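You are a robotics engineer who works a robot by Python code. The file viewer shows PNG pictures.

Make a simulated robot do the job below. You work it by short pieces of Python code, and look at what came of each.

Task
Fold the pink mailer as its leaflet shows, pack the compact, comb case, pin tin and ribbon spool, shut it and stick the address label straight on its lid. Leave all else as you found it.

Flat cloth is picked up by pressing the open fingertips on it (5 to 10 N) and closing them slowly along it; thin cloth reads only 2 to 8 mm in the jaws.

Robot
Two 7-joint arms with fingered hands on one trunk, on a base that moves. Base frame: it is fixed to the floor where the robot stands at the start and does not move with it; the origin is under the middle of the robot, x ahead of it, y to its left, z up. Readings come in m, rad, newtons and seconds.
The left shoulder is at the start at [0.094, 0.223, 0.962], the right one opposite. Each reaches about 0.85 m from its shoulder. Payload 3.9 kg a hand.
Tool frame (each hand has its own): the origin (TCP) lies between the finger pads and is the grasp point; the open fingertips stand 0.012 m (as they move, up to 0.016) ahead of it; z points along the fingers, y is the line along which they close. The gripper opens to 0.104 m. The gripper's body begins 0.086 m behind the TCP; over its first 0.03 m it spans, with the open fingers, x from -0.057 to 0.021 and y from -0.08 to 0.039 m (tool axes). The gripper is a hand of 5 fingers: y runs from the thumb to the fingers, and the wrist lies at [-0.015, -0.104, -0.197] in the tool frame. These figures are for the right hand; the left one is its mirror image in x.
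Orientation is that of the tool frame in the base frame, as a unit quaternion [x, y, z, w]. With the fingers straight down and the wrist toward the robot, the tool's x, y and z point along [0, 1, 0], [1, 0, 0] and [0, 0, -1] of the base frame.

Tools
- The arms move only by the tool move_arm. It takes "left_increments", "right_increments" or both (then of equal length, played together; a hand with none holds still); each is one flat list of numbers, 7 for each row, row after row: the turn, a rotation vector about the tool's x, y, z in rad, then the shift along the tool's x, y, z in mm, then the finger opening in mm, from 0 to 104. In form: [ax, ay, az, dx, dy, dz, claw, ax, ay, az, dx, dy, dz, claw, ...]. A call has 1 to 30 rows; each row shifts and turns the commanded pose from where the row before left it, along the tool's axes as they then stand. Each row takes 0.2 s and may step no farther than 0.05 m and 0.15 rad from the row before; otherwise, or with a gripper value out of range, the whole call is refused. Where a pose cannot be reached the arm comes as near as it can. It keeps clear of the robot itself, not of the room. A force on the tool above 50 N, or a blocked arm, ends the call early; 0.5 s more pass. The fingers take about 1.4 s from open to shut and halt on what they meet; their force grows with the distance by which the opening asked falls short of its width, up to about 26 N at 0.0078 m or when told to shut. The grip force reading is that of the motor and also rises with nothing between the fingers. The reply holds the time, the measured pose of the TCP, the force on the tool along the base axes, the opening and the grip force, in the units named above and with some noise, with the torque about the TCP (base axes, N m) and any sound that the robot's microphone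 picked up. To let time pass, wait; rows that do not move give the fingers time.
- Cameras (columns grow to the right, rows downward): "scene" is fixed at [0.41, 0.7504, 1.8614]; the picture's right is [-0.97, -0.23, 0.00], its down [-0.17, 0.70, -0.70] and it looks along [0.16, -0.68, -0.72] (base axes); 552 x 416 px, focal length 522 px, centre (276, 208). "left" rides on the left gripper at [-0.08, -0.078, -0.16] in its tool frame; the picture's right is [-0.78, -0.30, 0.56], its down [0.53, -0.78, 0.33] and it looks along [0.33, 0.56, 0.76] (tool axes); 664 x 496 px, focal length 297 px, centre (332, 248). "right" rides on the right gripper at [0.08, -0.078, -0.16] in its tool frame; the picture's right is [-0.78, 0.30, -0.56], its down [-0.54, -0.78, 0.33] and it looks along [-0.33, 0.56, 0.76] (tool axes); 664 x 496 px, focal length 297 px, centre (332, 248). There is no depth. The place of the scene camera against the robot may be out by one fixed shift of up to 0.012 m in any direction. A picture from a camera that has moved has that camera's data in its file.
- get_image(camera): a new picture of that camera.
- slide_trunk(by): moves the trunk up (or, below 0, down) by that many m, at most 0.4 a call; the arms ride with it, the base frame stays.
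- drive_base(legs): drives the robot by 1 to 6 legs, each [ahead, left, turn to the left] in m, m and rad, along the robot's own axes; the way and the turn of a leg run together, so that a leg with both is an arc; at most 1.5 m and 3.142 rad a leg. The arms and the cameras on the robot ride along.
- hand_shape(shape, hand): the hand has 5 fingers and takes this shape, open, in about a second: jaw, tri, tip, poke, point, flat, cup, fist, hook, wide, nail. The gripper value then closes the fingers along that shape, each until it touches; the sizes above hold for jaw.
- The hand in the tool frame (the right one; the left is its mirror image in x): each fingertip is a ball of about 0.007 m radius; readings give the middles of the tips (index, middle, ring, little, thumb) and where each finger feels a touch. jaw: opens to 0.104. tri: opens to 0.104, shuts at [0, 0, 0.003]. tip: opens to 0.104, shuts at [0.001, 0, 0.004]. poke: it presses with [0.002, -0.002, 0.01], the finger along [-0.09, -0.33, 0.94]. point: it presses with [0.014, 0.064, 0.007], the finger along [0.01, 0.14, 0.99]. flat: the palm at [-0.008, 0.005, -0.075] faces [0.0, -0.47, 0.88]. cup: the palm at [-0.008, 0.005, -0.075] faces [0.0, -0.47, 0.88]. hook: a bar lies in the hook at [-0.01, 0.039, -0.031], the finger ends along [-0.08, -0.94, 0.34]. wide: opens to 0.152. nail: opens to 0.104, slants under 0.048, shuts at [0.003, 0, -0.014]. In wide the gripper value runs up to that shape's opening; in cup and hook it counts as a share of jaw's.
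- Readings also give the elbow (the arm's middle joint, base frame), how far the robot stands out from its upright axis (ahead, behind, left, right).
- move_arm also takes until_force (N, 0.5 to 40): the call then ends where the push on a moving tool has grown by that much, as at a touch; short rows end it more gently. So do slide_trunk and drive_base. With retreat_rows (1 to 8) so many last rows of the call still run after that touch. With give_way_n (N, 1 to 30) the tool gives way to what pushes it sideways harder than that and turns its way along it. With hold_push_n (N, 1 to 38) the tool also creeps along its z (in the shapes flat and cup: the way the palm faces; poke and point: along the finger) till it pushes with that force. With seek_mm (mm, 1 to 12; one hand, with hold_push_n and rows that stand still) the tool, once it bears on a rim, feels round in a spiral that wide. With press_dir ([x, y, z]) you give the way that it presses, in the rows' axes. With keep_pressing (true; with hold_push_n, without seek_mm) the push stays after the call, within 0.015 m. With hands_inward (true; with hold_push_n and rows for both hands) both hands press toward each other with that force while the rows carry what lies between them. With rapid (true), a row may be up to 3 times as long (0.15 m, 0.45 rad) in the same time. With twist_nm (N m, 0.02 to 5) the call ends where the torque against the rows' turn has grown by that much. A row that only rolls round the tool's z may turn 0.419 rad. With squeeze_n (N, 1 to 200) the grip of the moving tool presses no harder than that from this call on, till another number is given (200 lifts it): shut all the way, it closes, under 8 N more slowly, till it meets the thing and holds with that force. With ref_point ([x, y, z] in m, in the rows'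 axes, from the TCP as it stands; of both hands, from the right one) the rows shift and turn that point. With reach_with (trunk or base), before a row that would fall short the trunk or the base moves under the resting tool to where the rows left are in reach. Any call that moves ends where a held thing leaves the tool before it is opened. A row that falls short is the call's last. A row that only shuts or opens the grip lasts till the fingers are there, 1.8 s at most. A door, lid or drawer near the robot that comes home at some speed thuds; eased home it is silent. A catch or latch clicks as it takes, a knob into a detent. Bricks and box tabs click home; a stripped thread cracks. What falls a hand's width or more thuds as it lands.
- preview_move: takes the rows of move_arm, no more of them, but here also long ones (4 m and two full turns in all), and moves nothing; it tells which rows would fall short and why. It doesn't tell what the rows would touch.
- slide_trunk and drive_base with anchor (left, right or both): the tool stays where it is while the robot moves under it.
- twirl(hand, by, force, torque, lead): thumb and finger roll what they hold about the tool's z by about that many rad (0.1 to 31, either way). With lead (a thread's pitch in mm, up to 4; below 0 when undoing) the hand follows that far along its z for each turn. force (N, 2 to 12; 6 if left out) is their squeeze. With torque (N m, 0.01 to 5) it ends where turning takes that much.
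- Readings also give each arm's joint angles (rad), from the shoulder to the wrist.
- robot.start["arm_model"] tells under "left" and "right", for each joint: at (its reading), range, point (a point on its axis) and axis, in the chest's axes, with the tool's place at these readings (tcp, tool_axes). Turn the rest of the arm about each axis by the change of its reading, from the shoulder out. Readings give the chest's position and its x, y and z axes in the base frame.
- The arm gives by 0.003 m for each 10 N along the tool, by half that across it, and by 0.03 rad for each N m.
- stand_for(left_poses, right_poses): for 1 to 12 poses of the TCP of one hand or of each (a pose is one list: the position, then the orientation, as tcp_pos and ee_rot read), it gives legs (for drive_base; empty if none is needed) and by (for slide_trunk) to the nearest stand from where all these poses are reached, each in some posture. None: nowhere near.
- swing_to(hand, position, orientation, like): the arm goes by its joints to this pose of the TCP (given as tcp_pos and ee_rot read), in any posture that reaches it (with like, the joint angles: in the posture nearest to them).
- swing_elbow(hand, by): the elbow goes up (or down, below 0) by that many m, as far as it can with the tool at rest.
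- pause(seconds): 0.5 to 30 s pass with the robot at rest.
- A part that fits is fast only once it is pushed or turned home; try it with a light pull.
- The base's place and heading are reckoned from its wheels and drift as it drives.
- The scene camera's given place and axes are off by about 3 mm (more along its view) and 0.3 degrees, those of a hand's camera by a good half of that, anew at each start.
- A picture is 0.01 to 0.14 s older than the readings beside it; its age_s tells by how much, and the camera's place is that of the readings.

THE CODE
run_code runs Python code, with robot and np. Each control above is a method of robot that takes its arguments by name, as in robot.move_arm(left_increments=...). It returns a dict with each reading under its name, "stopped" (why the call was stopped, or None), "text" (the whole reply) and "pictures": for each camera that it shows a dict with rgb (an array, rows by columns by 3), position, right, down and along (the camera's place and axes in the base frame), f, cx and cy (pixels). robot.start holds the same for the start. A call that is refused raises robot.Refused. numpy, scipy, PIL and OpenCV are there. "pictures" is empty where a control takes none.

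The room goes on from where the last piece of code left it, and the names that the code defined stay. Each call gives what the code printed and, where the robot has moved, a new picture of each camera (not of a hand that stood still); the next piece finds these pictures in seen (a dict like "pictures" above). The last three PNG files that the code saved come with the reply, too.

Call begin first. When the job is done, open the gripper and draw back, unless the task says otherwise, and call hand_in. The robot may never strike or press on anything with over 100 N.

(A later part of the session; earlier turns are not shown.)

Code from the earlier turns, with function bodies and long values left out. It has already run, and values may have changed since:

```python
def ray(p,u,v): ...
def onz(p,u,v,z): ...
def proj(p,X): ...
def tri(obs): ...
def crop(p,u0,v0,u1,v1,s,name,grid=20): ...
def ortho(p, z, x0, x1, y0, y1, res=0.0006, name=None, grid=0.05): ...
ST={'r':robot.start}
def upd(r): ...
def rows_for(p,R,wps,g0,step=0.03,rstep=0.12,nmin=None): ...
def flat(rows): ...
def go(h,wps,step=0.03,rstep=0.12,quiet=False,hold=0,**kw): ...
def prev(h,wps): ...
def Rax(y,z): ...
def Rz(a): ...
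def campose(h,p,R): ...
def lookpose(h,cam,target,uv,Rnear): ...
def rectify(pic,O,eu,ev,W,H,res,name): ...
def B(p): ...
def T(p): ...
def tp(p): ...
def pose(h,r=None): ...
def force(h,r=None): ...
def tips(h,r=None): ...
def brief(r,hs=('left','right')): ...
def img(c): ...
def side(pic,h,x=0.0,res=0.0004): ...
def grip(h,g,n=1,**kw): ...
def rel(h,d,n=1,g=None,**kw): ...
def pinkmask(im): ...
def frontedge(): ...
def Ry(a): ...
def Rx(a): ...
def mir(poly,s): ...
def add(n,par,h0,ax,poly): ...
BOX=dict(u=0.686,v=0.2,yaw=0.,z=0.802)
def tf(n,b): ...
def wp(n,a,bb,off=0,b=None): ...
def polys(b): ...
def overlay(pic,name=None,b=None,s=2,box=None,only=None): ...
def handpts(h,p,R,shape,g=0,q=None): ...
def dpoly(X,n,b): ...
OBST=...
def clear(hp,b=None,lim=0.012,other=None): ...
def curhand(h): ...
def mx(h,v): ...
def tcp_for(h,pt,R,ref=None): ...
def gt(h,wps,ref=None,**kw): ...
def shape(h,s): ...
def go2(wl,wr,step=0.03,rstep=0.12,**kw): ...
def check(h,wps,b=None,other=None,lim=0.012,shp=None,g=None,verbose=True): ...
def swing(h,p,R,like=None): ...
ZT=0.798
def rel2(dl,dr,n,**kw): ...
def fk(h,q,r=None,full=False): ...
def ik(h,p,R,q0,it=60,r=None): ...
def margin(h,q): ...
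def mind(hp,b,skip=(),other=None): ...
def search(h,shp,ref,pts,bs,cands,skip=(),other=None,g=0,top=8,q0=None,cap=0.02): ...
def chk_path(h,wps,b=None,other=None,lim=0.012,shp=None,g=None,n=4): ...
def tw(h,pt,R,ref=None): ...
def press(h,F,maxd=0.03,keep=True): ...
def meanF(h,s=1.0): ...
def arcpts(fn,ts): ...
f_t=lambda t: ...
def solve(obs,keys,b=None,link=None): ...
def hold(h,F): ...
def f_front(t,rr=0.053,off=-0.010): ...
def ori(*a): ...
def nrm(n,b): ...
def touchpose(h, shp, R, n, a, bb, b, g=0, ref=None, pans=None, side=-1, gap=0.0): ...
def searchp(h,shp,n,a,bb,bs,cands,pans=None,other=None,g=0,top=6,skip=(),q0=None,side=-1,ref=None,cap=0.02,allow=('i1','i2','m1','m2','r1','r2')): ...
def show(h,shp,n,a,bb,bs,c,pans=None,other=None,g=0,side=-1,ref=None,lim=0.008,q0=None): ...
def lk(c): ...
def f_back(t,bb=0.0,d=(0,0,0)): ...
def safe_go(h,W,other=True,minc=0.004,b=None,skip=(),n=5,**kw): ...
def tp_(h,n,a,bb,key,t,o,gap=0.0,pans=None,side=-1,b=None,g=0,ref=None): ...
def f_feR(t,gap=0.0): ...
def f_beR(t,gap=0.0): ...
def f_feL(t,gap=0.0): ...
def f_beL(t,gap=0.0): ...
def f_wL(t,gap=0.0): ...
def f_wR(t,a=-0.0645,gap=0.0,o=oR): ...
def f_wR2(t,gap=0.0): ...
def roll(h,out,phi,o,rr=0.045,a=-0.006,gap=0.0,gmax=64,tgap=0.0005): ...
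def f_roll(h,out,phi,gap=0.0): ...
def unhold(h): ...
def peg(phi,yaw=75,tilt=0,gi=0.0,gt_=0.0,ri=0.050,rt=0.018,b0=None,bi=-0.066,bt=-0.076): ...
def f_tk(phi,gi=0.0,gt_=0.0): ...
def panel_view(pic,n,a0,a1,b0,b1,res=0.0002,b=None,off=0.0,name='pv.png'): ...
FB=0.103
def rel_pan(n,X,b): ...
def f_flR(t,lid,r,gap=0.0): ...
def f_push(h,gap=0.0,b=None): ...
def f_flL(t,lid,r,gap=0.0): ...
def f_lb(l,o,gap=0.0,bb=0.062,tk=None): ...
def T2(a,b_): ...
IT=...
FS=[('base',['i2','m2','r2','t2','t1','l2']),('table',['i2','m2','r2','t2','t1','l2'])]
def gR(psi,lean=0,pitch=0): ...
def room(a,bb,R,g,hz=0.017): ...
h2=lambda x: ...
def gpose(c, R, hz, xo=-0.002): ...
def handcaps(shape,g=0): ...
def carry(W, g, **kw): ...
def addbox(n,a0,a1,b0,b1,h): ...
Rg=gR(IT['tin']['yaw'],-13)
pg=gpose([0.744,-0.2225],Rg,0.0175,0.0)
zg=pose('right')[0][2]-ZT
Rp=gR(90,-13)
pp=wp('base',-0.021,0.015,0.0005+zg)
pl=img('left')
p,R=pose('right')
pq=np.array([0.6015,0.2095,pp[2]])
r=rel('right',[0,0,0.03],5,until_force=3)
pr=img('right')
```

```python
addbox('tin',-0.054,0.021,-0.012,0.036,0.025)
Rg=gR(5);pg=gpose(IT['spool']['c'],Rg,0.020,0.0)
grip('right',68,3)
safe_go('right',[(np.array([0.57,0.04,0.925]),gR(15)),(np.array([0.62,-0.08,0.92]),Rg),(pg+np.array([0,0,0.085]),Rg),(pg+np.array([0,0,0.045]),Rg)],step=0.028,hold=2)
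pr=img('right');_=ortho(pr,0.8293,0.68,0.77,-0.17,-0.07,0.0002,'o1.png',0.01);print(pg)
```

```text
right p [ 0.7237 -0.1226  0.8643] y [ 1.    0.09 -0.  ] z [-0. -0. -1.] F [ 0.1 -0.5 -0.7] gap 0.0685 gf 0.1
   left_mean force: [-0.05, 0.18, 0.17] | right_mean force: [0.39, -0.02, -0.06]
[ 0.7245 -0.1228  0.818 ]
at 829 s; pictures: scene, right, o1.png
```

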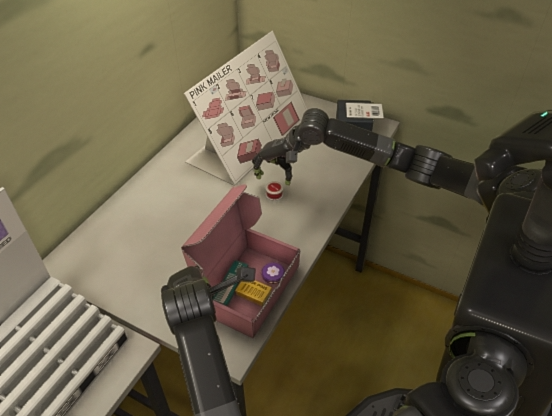

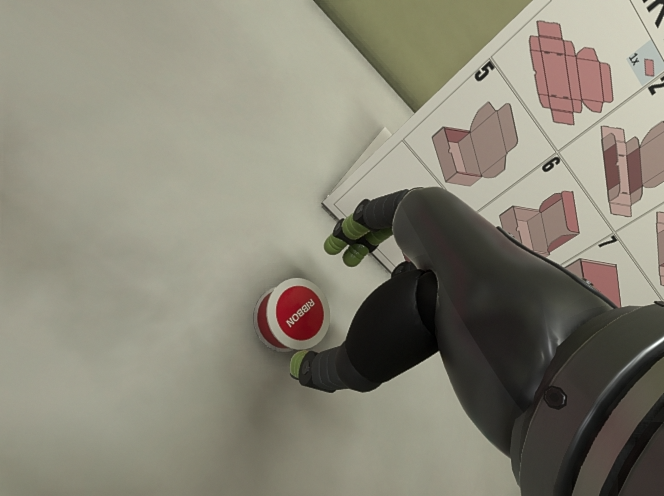

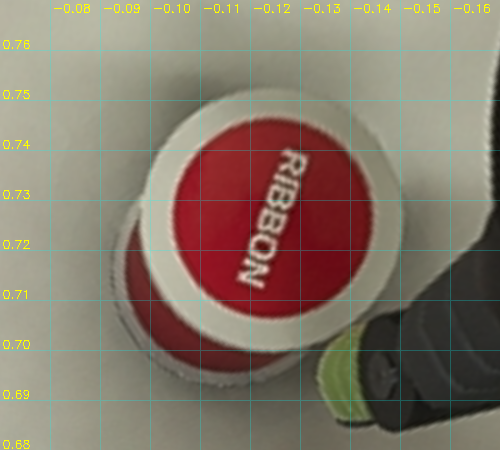

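```python
pg=gpose([0.726,-0.1232],Rg,0.0205,0.0)
r=go('right',[(pg+np.array([0,0,0.022]),Rg),(pg,Rg)],step=0.004,until_force=3)
r=go('right',[(pg,Rg)],hold=1)
r=grip('right',0,1,squeeze_n=7)
r=grip('right',0,3);brief(r,('right',))
zg=pose('right')[0][2]-ZT
r=rel('right',[-0.005,0,0.05],7);brief(r,('right',))
del OBST['spool']
Rp=gR(0);pp=np.array([0.604,0.2655,0.8025+zg]);print(pp,zg,mind(handpts('right',pp,Rp,'tri',58),BOX,FS,curhand('left')))
for dz in (0.04,0.085,0.1): print(mind(handpts('right',pp+[0,0,dz],Rp,'tri',58),BOX,FS,curhand('left')))
```

```text
right p [ 0.7264 -0.1251  0.8197] y [1.   0.08 0.01] z [ 0.01 -0.   -1.  ] F [0.  0.6 0.3] gap 0.0685 gf 0.2
right p [ 0.7262 -0.1215  0.8165] y [1.   0.09 0.  ] z [ 0.  0. -1.] F [-0.1 -1.2  0.4] gap 0.0685 gf 0.1
right p [ 0.7255 -0.1214  0.818 ] y [1.   0.09 0.  ] z [ 0.    0.01 -1.  ] F [ 0.2  0.8 -0.6] gap 0.0391 gf 6.2
   left_mean force: [-0.01, -0.06, -0.08] | right_mean force: [-0.02, -0.24, 0.23] | right_touch: [[0.0079, 0.0216, 0.0039], [-0.0069, 0.0212, 0.0038], -, -, [0.0004, -0.0251, 0.0025]]
right p [ 0.7209 -0.122   0.8659] y [ 1.    0.09 -0.  ] z [-0.  0. -1.] F [-0.5  0.3 -0.7] gap 0.0388 gf 6.4
   right_touch: [[0.0073, 0.0208, 0.0038], [-0.0073, 0.0208, 0.0042], -, -, [0.0021, -0.0252, 0.0032]]
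[0.604  0.2655 0.8225] 0.019999999999999907 (np.float64(-0.0039999999999999975), 'comb/i2')
(np.float64(0.013015061001714246), 'front/t1')
(np.float64(0.02598691741716662), 'OTHER/cam')
(np.float64(0.02714923425572413), 'OTHER/cam')
at 838 s; pictures: scene, right
```

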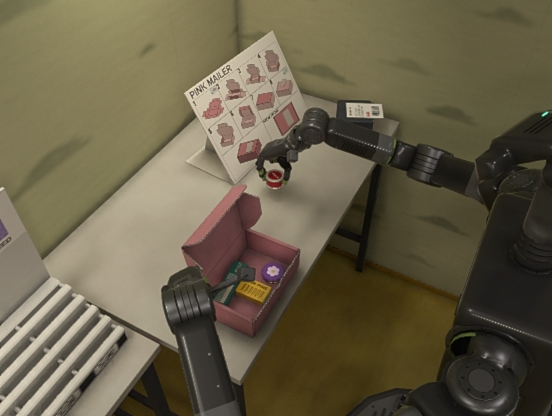

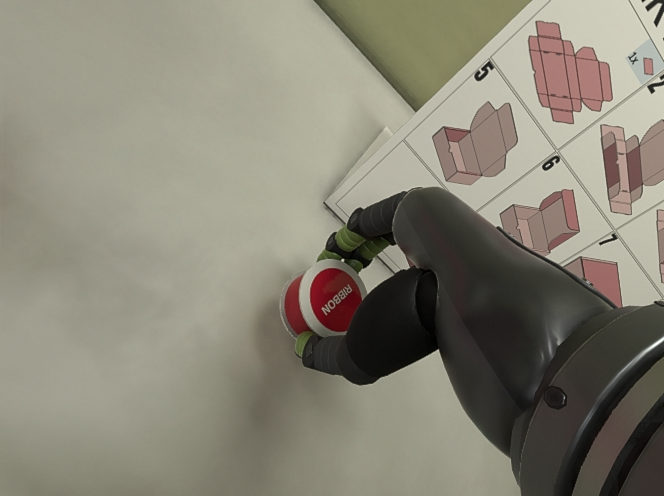

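```python
pp=np.array([0.600,0.2655,0.8025+zg]);print(mind(handpts('right',pp,Rp,'tri',56),BOX,FS))
carry([(np.array([0.66,-0.10,0.92]),Rg),(np.array([0.575,0.02,0.92]),Rp),(np.array([0.585,pp[1],0.915]),Rp),(np.array([pp[0],pp[1],0.90]),Rp),(pp+np.array([0,0,0.035]),Rp)],42,step=0.025,hold=3)
pr=img('right');pl=img('left')
p,R=pose('right');_=ortho(pr,p[2]-zg+0.031,0.52,0.72,0.06,0.33,0.0003,'o1.png',0.02)
```

```text
(np.float64(0.001000000000000007), 'comb/i2')
worst (np.float64(0.01296176890163638), 'front/t1')
right p [0.6    0.2647 0.8569] y [1. 0. 0.] z [ 0.  0. -1.] F [-0.5  0.3 -0.6] gap 0.0382 gf 7.3
   left_mean force: [0.2, -0.02, -0.14] | right_mean force: [0.02, 0.23, -0.3] | right_touch: [[0.0066, 0.0208, 0.0047], [-0.0064, 0.0209, 0.0038], -, -, [0.0004, -0.0256, 0.0028]]
at 844 s; pictures: scene, right, o1.png
```

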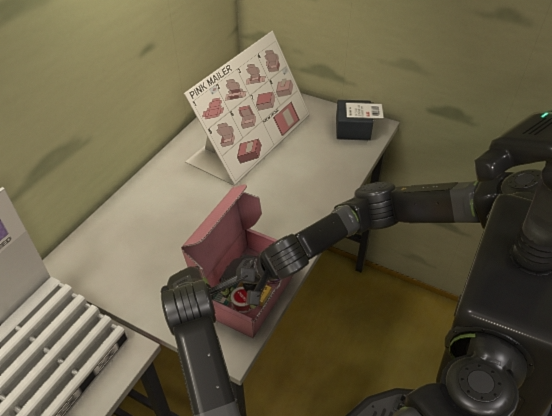

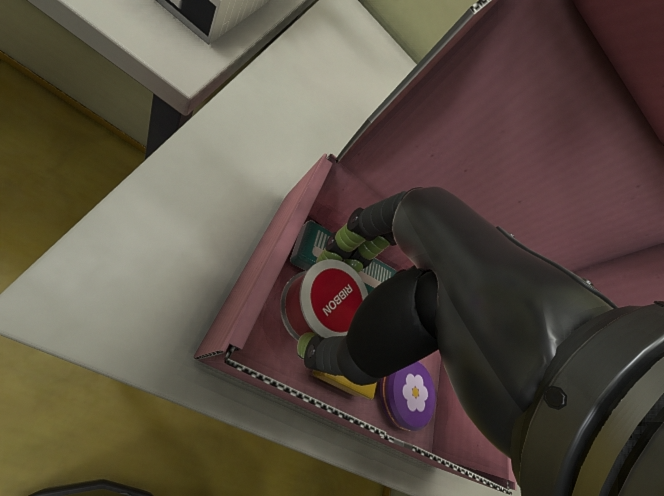

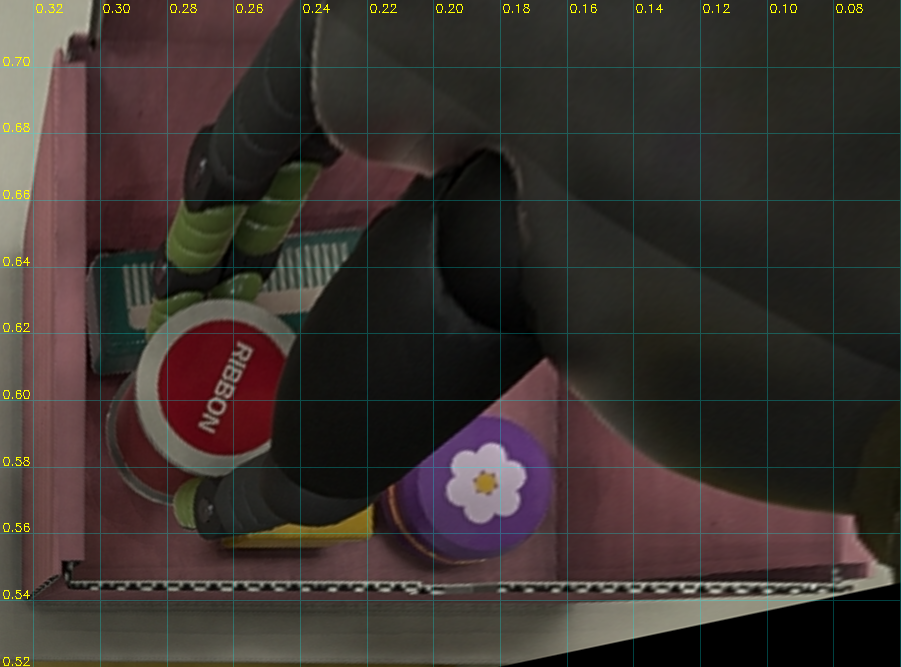

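```python
pq=np.array([0.599,0.2665,pp[2]])
r=go('right',[(pq+np.array([0,0,0.03]),Rp),(pq+np.array([0,0,0.007]),Rp)],step=0.004,until_force=2.5)
if not r['stopped']: r=go('right',[(pq+np.array([0,0,-0.006]),Rp)],step=0.0015,until_force=2)
print(pose('right')[0][2]-pp[2])
if abs(pose('right')[0][2]-pp[2])<0.004:
    r=grip('right',58,5);brief(r,('right',))
    r=rel('right',[0,0,0.03],6,until_force=2.5);brief(r,('right',))
    go('right',[(np.array([0.595,0.26,0.905]),Rp),(np.array([0.585,0.15,0.92]),gR(20))],step=0.02,hold=3)
    pr=img('right');_=ortho(pr,0.828,0.52,0.72,0.06,0.33,0.0003,'o1.png',0.02)
```

```text
right p [0.5986 0.2669 0.8301] y [ 1.    0.   -0.01] z [-0.01 -0.   -1.  ] F [ 0.5 -0.8 -0.4] gap 0.0388 gf 6.7
   right_touch: [[0.0059, 0.0203, 0.0037], [-0.0072, 0.0207, 0.0044], -, -, [0.0033, -0.0246, 0.0025]]
right p [0.5988 0.2684 0.8217] y [ 1. -0.  0.] z [ 0. -0. -1.] F [-0.7  0.1  1.7] gap 0.0383 gf 6.8
   right_touch: [[0.0067, 0.0207, 0.0043], [-0.0064, 0.0215, 0.0043], -, -, [0.0012, -0.0249, 0.0026]] | stopped in row 9 (right hand): the force on the tool changed by as much as was asked; the commanded pose now lies on the row's line, as far along as the tool got
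  STOPPED: stopped in row 9 (right hand): the force on the tool changed by as much as was asked; the commanded pose now lies on the row's line, as far along as the tool got
-0.0007999999999999119
right p [0.5988 0.2684 0.8214] y [1. 0. 0.] z [ 0.  0. -1.] F [-0.5  0.8 -1.1] gap 0.0592 gf 0.0
   left_mean force: [0.03, 0.07, 0.24] | right_mean force: [-0.11, -0.03, 0.54]
right p [0.5989 0.268  0.8523] y [1. 0. 0.] z [ 0.  0. -1.] F [0.4 0.5 0.1] gap 0.0592 gf 0.0
right p [0.5822 0.1495 0.9208] y [0.94 0.34 0.01] z [ 0.01 -0.   -1.  ] F [0.7 0.7 0.3] gap 0.0592 gf 0.1
   left_mean force: [0.09, -0.17, 0.0] | right_mean force: [-0.11, 0.16, 0.1]
at 855 s; pictures: scene, right, o1.png
```

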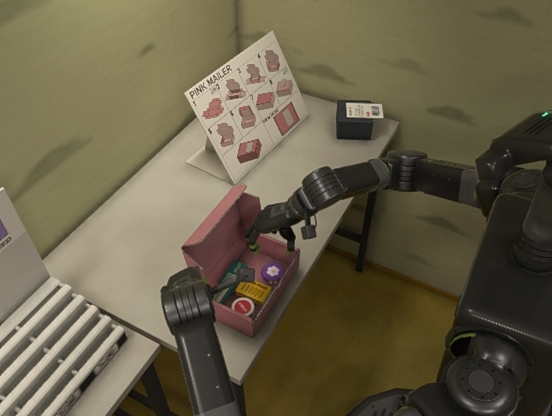

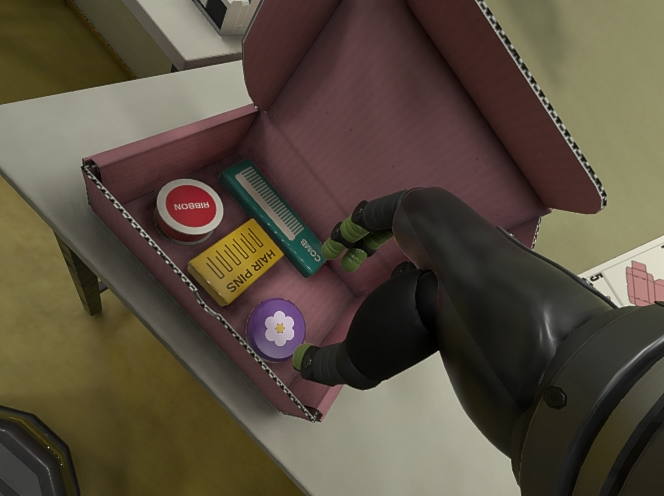

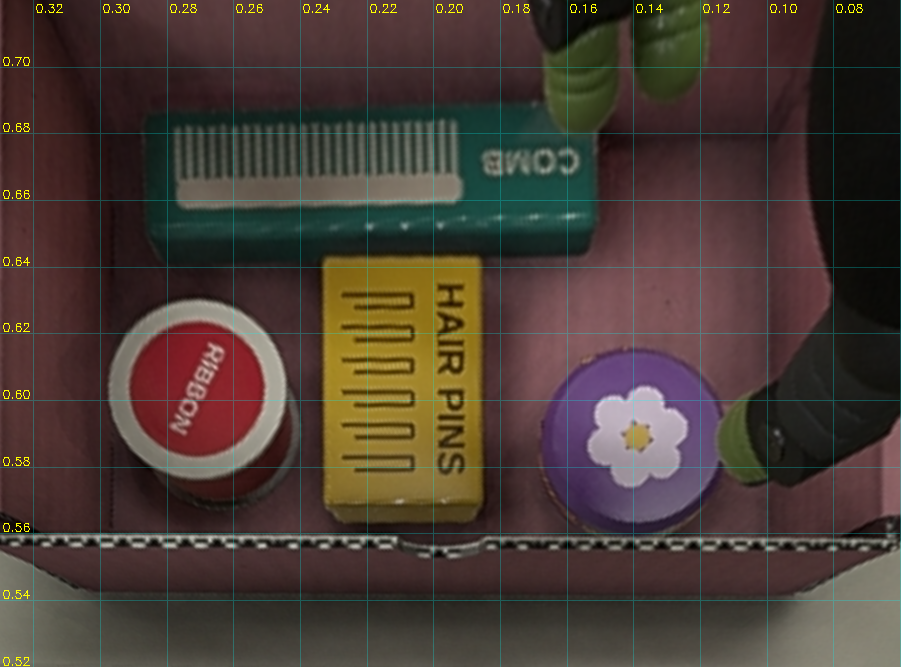

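```python
for k in ('tin','comb','compact'): OBST.pop(k,None)
def f_sq(h,lid,t,gap=0.0,r=0.028,a=0.250,back=None,o=None):
    s=1 if h=='left' else -1;n='flL' if s>0 else 'flR'
    b=dict(BOX,lid=lid,back=back or BOX['back']);o=o or (-s*80,55,-s*35)
    return tp_(h,n,a,s*(FB+r),n,t,o,gap,b=b)
for o0 in [(80,55,35),(72,55,35),(80,65,45),(80,45,35)]:
  for h,s in (('left',1),('right',-1)):
    q=np.array([0.3,0.6,-0.3,1.8,1.9,-0.56,-0.66]);out_=[]
    for lid,t in ((-3,74),(-3,98),(30,98),(55,98),(68,98)):
        p,R=f_sq(h,lid,t,o=(-s*o0[0],o0[1],-s*o0[2]));q,e=ik(h,p,R,q,it=100);n='flL' if s>0 else 'flR'
        m=mind(handpts(h,p,R,'point',0,q),dict(BOX,lid=lid,flL=t,flR=t),[(n,['i2']),('lid',['i2'])])
        out_.append((round(float(e),3),round(float(margin(h,q)),2),round(m[0]*1000),m[1]))
    print(o0,h,out_,q.round(2))
print(ST['r']['left_joint angles'],ST['r']['right_joint angles'])
```

```text
(80, 55, 35) left [(0.0, 0.87, 11, 'flL/i1'), (0.0, 0.88, 13, 'flL/i1'), (0.0, 0.87, 12, 'flL/i1'), (0.0, 0.83, 12, 'flL/i1'), (0.0, 0.82, 10, 'ridL/i2')] [ 0.22  0.59 -0.25  1.62  2.04 -0.81 -0.95]
Traceback (most recent call last):
  File "code151", line 10, in <module>
    p,R=f_sq(h,lid,t,o=(-s*o0[0],o0[1],-s*o0[2]));q,e=ik(h,p,R,q,it=100);n='flL' if s>0 else 'flR'
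        ~~~~^^^^^^^^^^^^^^^^^^^^^^^^^^^^^^^^^^^^^
  File "code151", line 5, in f_sq
    return tp_(h,n,a,s*(FB+r),n,t,o,gap,b=b)
  File "code56", line 7, in tp_
    return (touchpose(h,ST['r'][h+'_shape'],R,n,a,bb,st,g,ref,pans,side,gap)[0],R)
            ~~~~~~~~~^^^^^^^^^^^^^^^^^^^^^^^^^^^^^^^^^^^^^^^^^^^^^^^^^^^^^^^
  File "code43", line 6, in touchpose
    ref=mx(h,REF[shp]) if ref is None else ref;N=tf(n,b)[0][:,2]*side
             ~~~^^^^^
KeyError: 'tri'
at 855 s; pictures: none, as the robot has not moved
```

```python
safe_go('right',[(np.array([0.555,0.03,0.93]),gR(35))],step=0.03)
shape('right','point');grip('right',0,1,squeeze_n=200)
for o0 in [(80,55,35),(72,55,35),(80,65,45)]:
  for h,s in (('left',1),('right',-1)):
    q=np.array([0.3,0.6,-0.3,1.8,1.9,-0.56,-0.66]);out_=[]
    for lid,t in ((-3,74),(-3,98),(30,98),(55,98),(68,98)):
        p,R=f_sq(h,lid,t,o=(-s*o0[0],o0[1],-s*o0[2]));q,e=ik(h,p,R,q,it=100);n='flL' if s>0 else 'flR'
        m=mind(handpts(h,p,R,'point',0,q),dict(BOX,lid=lid,flL=t,flR=t),[(n,['i2']),('lid',['i2'])])
        out_.append((round(float(e),3),round(float(margin(h,q)),2),round(m[0]*1000),m[1]))
    print(o0,h,out_,q.round(2))
print(ST['r']['left_joint angles'],ST['r']['right_joint angles'])
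```

```text
right p [0.5558 0.0302 0.9276] y [0.82 0.57 0.  ] z [ 0.  0. -1.] F [0.3 0.6 0.2] gap 0.0592 gf 0.0
(80, 55, 35) left [(0.0, 0.86, 11, 'flL/i1'), (0.0, 0.88, 13, 'flL/i1'), (0.0, 0.86, 12, 'flL/i1'), (0.0, 0.83, 12, 'flL/i1'), (0.0, 0.81, 10, 'ridL/i2')] [ 0.22  0.59 -0.24  1.61  2.05 -0.82 -0.95]
(80, 55, 35) right [(0.0, 0.86, 11, 'flR/i1'), (0.0, 0.88, 13, 'flR/i1'), (0.0, 0.86, 12, 'flR/i1'), (0.0, 0.83, 12, 'flR/i1'), (0.0, 0.82, 10, 'ridR/i2')] [ 0.24  0.58 -0.26  1.6   2.05 -0.82 -0.95]
(72, 55, 35) left [(0.0, 0.96, 10, 'flL/i1'), (0.0, 0.93, 13, 'flL/i1'), (0.0, 0.75, 12, 'flL/i1'), (0.0, 0.74, 11, 'flL/i1'), (0.0, 0.77, 10, 'ridL/i2')] [ 0.13  0.59 -0.24  1.74  1.97 -0.62 -0.88]
(72, 55, 35) right [(0.0, 0.97, 10, 'flR/i1'), (0.0, 0.94, 13, 'flR/i1'), (0.0, 0.76, 12, 'flR/i1'), (0.0, 0.74, 11, 'flR/i1'), (0.0, 0.78, 10, 'ridR/i2')] [ 0.14  0.58 -0.25  1.73  1.96 -0.62 -0.88]
(80, 65, 45) left [(0.0, 0.81, 13, 'flL/i1'), (0.0, 0.83, 15, 'flL/i1'), (0.0, 0.81, 14, 'flL/i1'), (0.0, 0.77, 13, 'flL/i1'), (0.0, 0.75, 10, 'ridL/i2')] [ 0.13  0.5  -0.19  1.63  2.11 -0.75 -0.89]
(80, 65, 45) right [(0.0, 0.81, 13, 'flR/i1'), (0.0, 0.83, 15, 'flR/i1'), (0.0, 0.81, 14, 'flR/i1'), (0.0, 0.77, 13, 'flR/i1'), (0.0, 0.75, 5, 'table/wrist')] [ 0.14  0.49 -0.21  1.62  2.11 -0.76 -0.89]
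[1.522, 1.016, -1.281, 1.768, 1.621, -1.044, 0.183] [1.038, 0.874, -0.883, 2.023, 1.094, -1.297, 0.353]
at 864 s; pictures: scene, right
```

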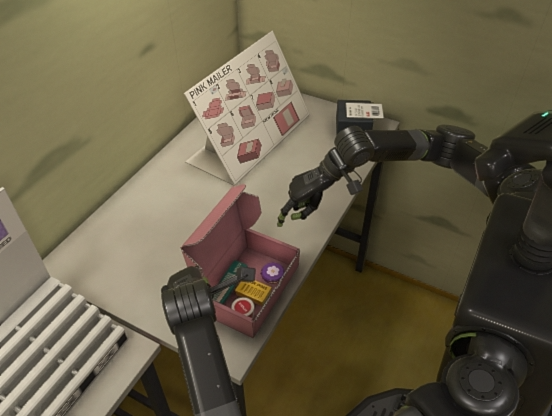

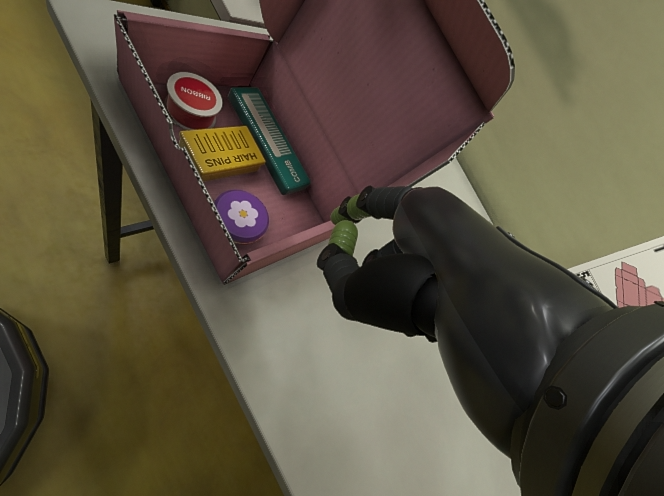

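```python
pr0,Rr=f_sq('right',-3,74,0.015);pl0,Rl=f_sq('left',-3,73,0.015);print(pr0,pl0)
safe_go('right',[(pr0+np.array([-0.03,-0.04,0.0]),Rr),(pr0,Rr)],step=0.02)
safe_go('left',[(pl0+np.array([-0.03,0.05,0.03]),Rl),(pl0,Rl)],step=0.02,hold=3)
print(ST['r']['left_joint angles'],ST['r']['right_joint angles'])
pl=img('left');pr=img('right')
overlay(pl,'o1.png',BOX,s=2,only=['lid','tuck','flR','flL','back','outL','front'])
overlay(pr,'o2.png',BOX,s=2,only=['lid','tuck','flR','flL','back','outR','front'])
```

```text
[0.6588 0.0348 0.9281] [0.6608 0.3608 0.928 ]
right p [0.659  0.036  0.9288] y [0.65 0.37 0.67] z [ 0.13  0.81 -0.57] F [-0.2  0.9  0.5] gap 0.096 gf 0.1
left p [0.6615 0.3607 0.9275] y [ 0.65 -0.36  0.67] z [ 0.14 -0.8  -0.58] F [-0.1 -0.  -0.8] gap 0.0959 gf 0.0
   left_mean force: [-0.01, -0.05, 0.06] | right_mean force: [-0.08, -0.26, -0.02]
[0.771, 0.782, -0.714, 1.346, 2.445, -0.737, -0.991] [0.672, 0.628, -0.435, 1.333, 2.128, -0.88, -0.833]
at 870 s; pictures: scene, right, left, o1.png, o2.png
```

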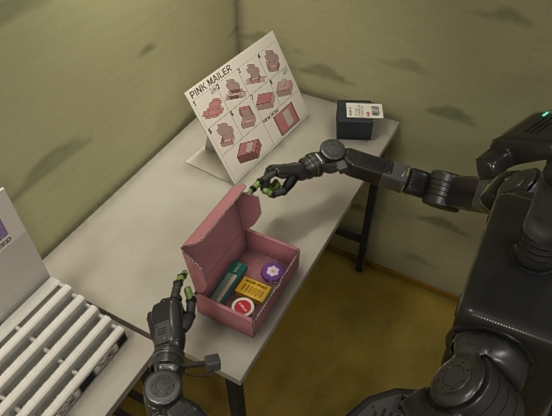

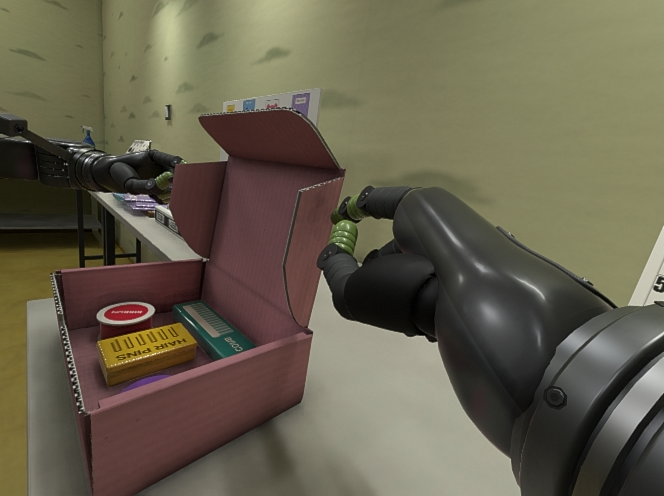

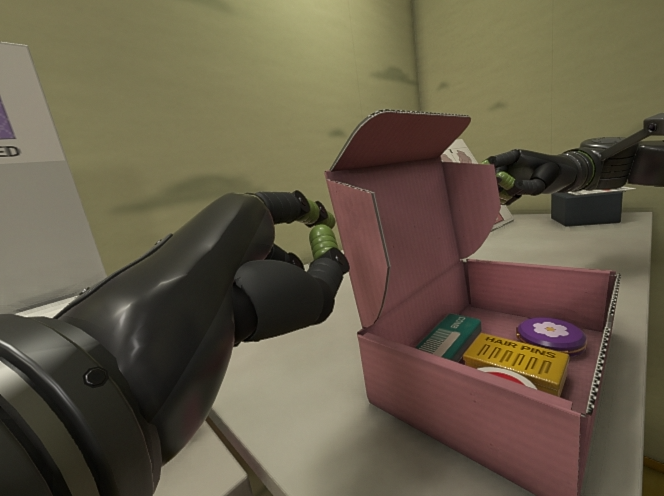

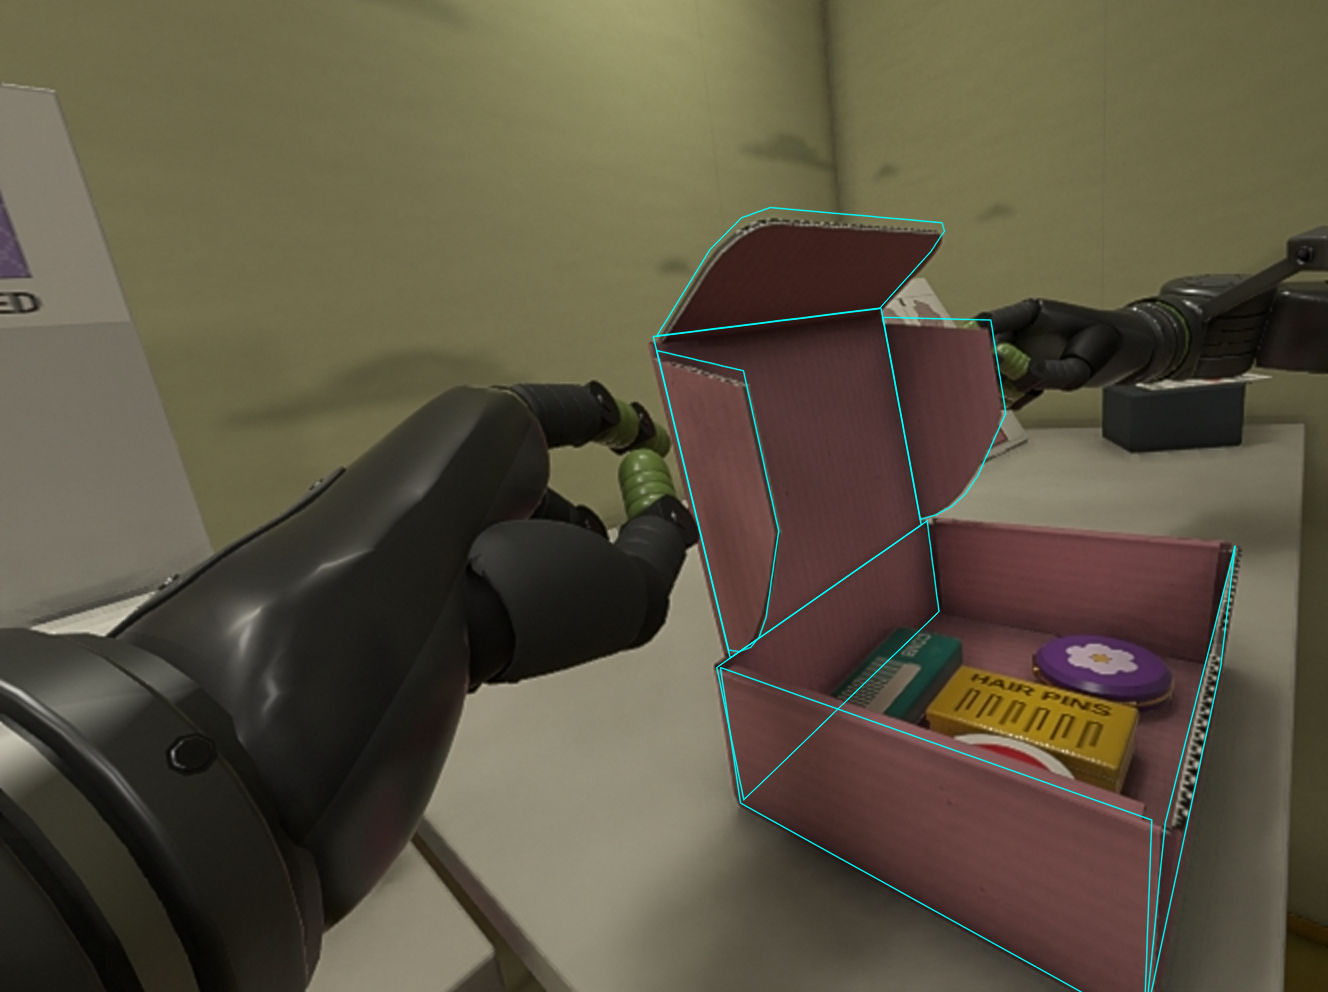

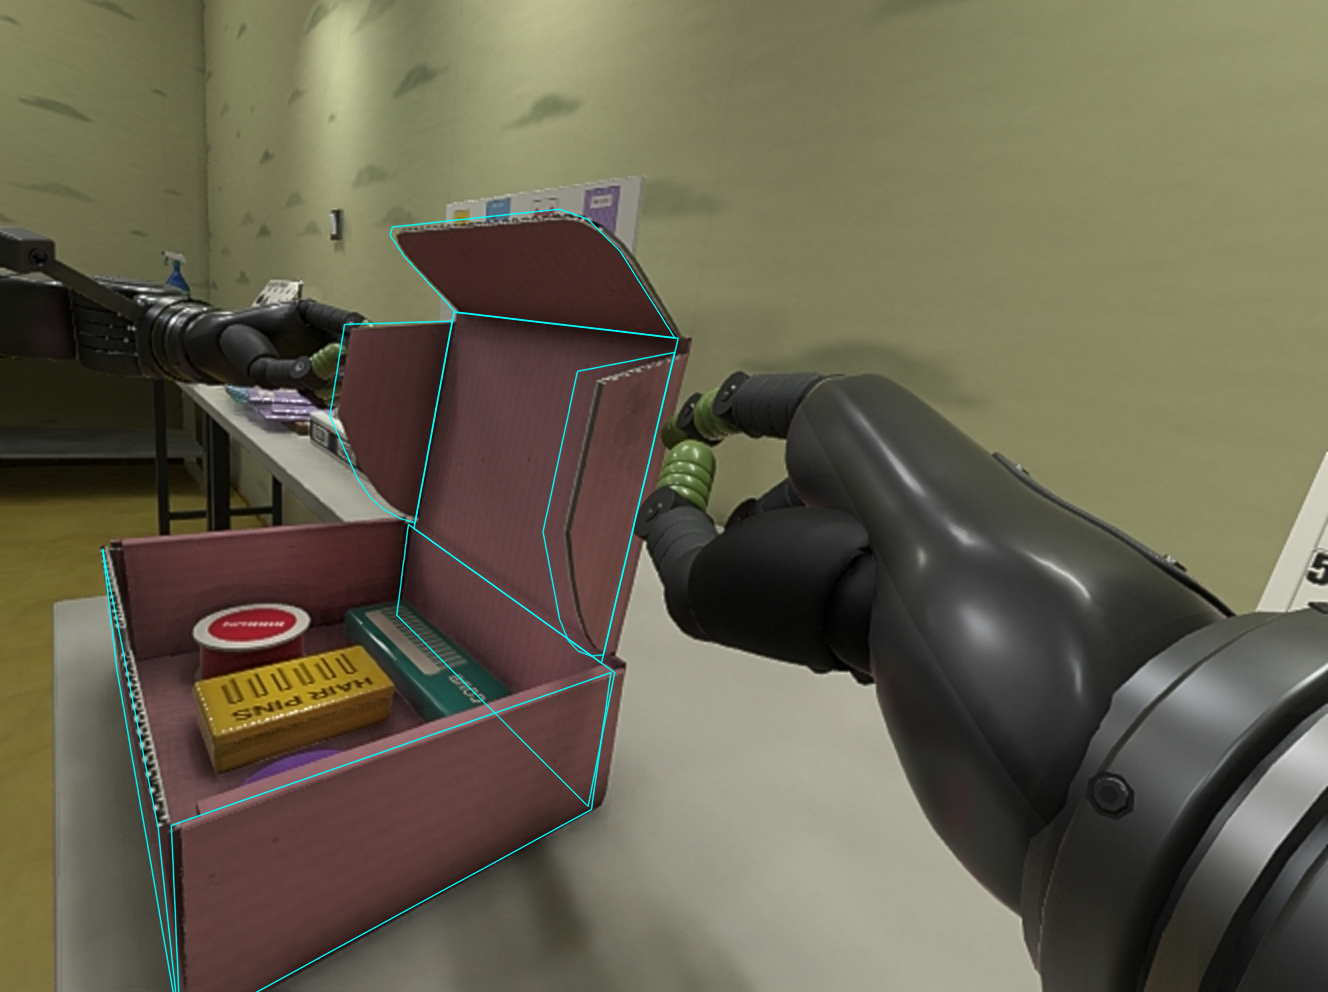

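```python
BOX.update(flR=70,flL=72,tuck=61,u=0.6205)
def sq(seq,**kw): return go2([f_sq('left',*s) for s in seq],[f_sq('right',*s) for s in seq],**kw)
def mF():
    r=upd(robot.pause(seconds=0.8));print({h:T(np.array(r[h+'_mean force'])).round(2) for h in('left','right')},r.get('left_touch'),r.get('right_touch'));return r
r=sq([(-3,71),(-3,85),(-3,99)],step=0.003)
r=mF()
pl=img('left');pr=img('right');b=dict(BOX,flL=99,flR=99)
overlay(pl,'o1.png',b,s=2,only=['lid','tuck','flR','flL','back','outL','front'])
overlay(pr,'o2.png',b,s=2,only=['lid','tuck','flR','flL','back','outR','front'])
```

```text
left p [0.6505 0.333  0.9307] y [ 0.65 -0.35  0.67] z [ 0.15 -0.81 -0.57] F [-0.7  1.9  0.4] gap 0.0959 gf 0.0
right p [0.6523 0.0593 0.9287] y [0.65 0.35 0.68] z [ 0.15  0.81 -0.57] F [-0.5 -2.9 -0.6] gap 0.096 gf 0.0
   left_touch: [[-0.0177, 0.0683, 0.0054], -, -, -, -] | right_touch: [[0.0179, 0.0682, 0.0049], -, -, -, -]
{'left': array([0.13, 2.11, 0.19]), 'right': array([ 0.21, -2.04, -0.06])} [[-0.0191, 0.0677, 0.0048], None, None, None, None] [[0.0184, 0.0678, 0.0049], None, None, None, None]
at 874 s; pictures: scene, right, left, o1.png, o2.png
```

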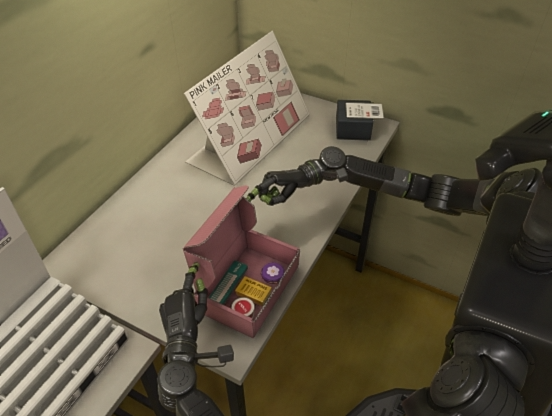

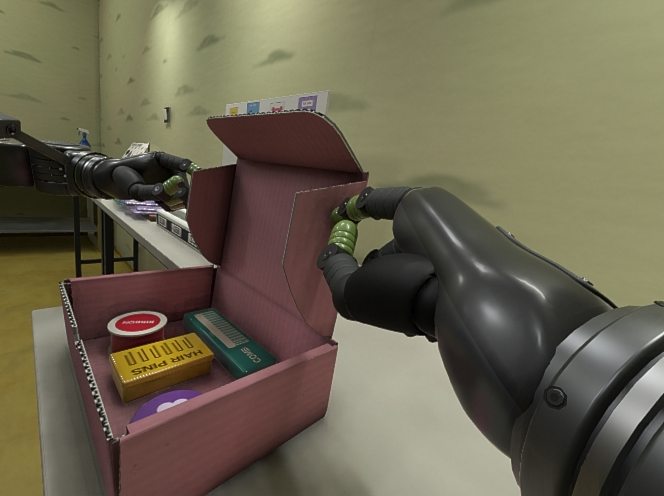

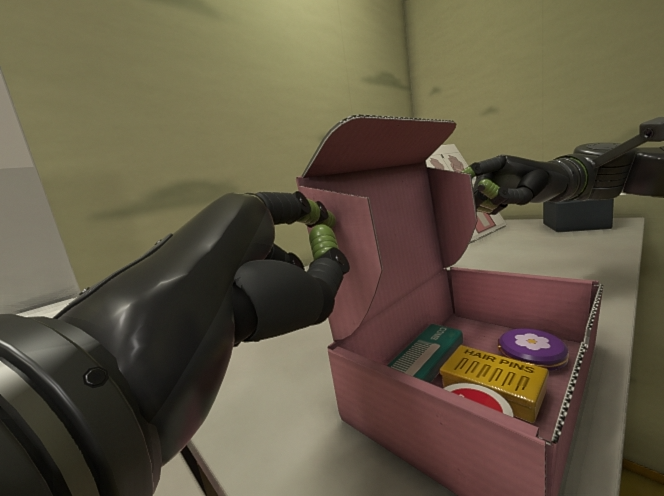

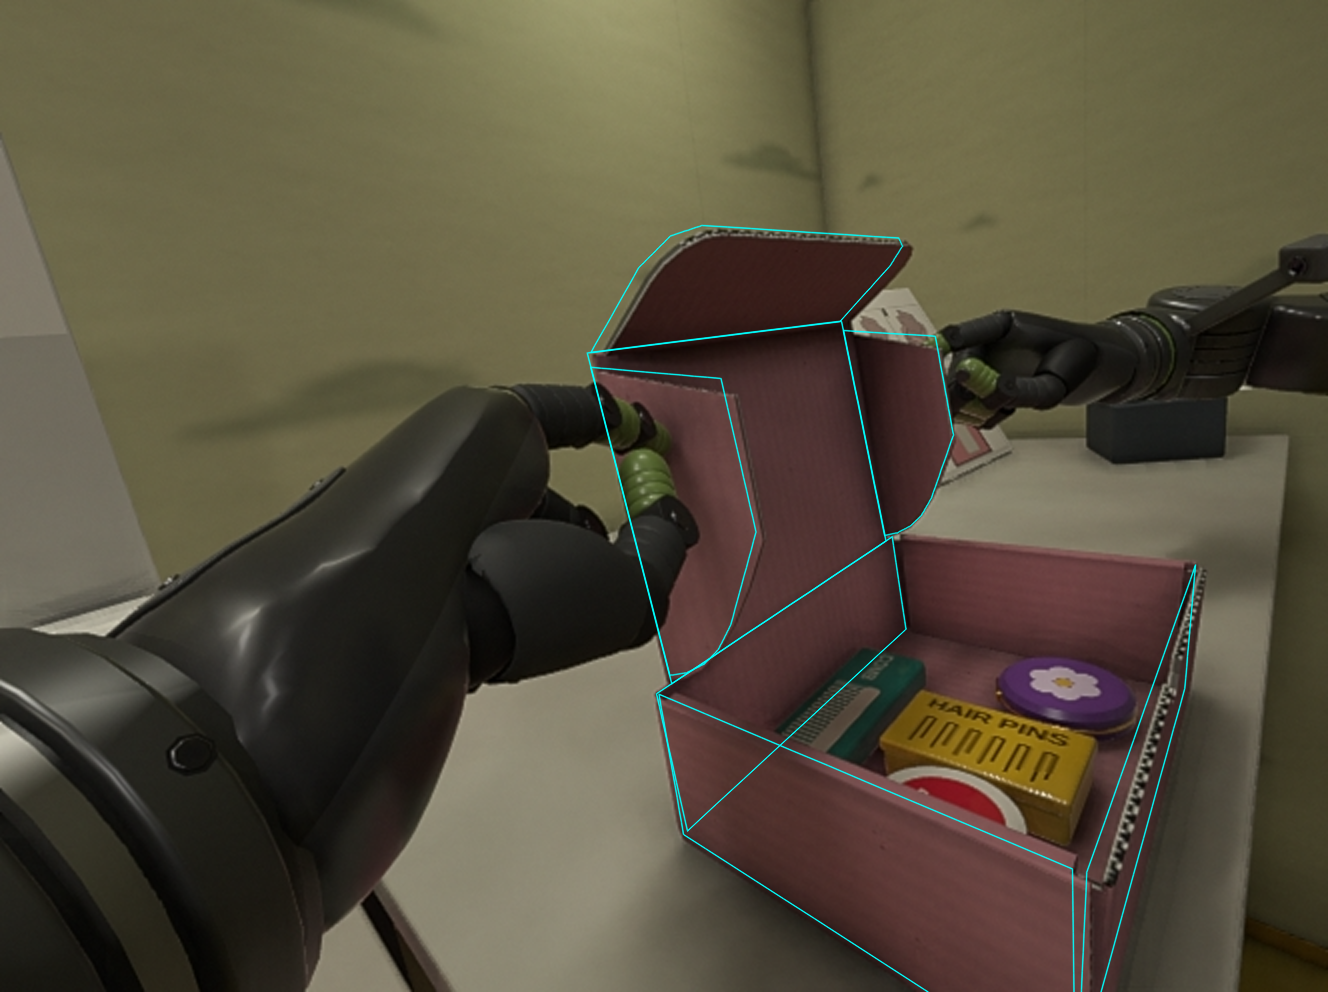

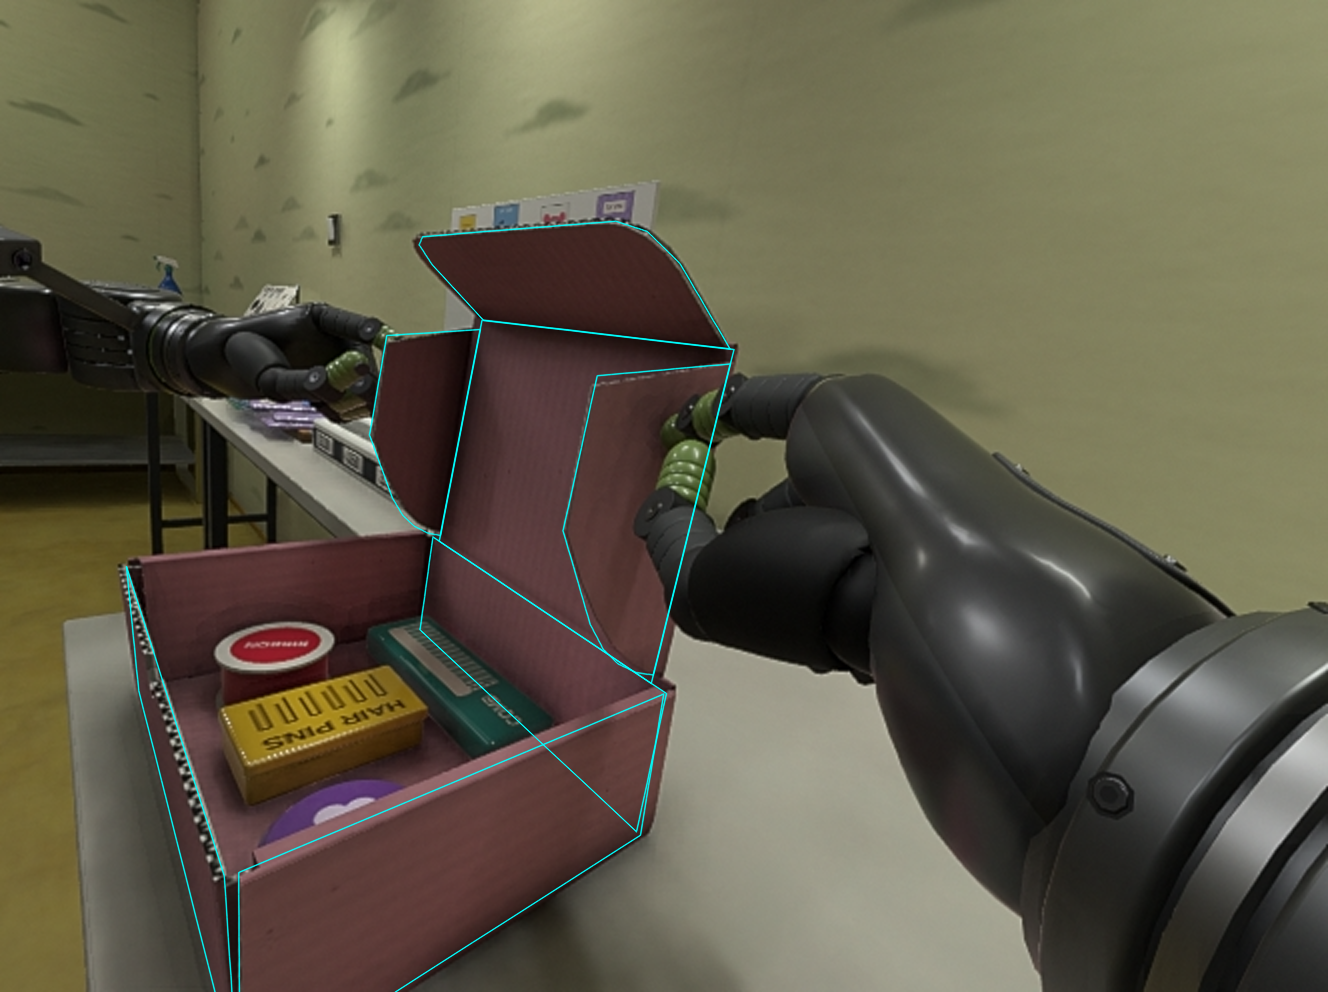

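```python
seq=[(l,100,0.0,0.028,0.250-0.002*min(1,(l+3)/15),86+2*min(1,(l+3)/20)) for l in (2,7,12,17,22)]
r=sq(seq,step=0.004)
r=mF()
pl=img('left');pr=img('right');b=dict(BOX,flL=100,flR=100,lid=22,back=88)
overlay(pl,'o1.png',b,s=2,only=['lid','tuck','flR','flL','back','outL','front'])
overlay(pr,'o2.png',b,s=2,only=['lid','tuck','flR','flL','back','outR','front'])
```

```text
left p [0.6024 0.3346 0.9068] y [ 0.65 -0.36  0.67] z [ 0.14 -0.81 -0.57] F [-0.1  0.1  0.2] gap 0.0956 gf 0.1
right p [0.6001 0.0612 0.9087] y [0.64 0.38 0.67] z [ 0.13  0.8  -0.58] F [-0.8  0.1  0.6] gap 0.096 gf 0.0
{'left': array([ 0.17, -0.02, -0.15]), 'right': array([0.1 , 0.11, 0.09])} None None
at 878 s; pictures: scene, right, left, o1.png, o2.png
```

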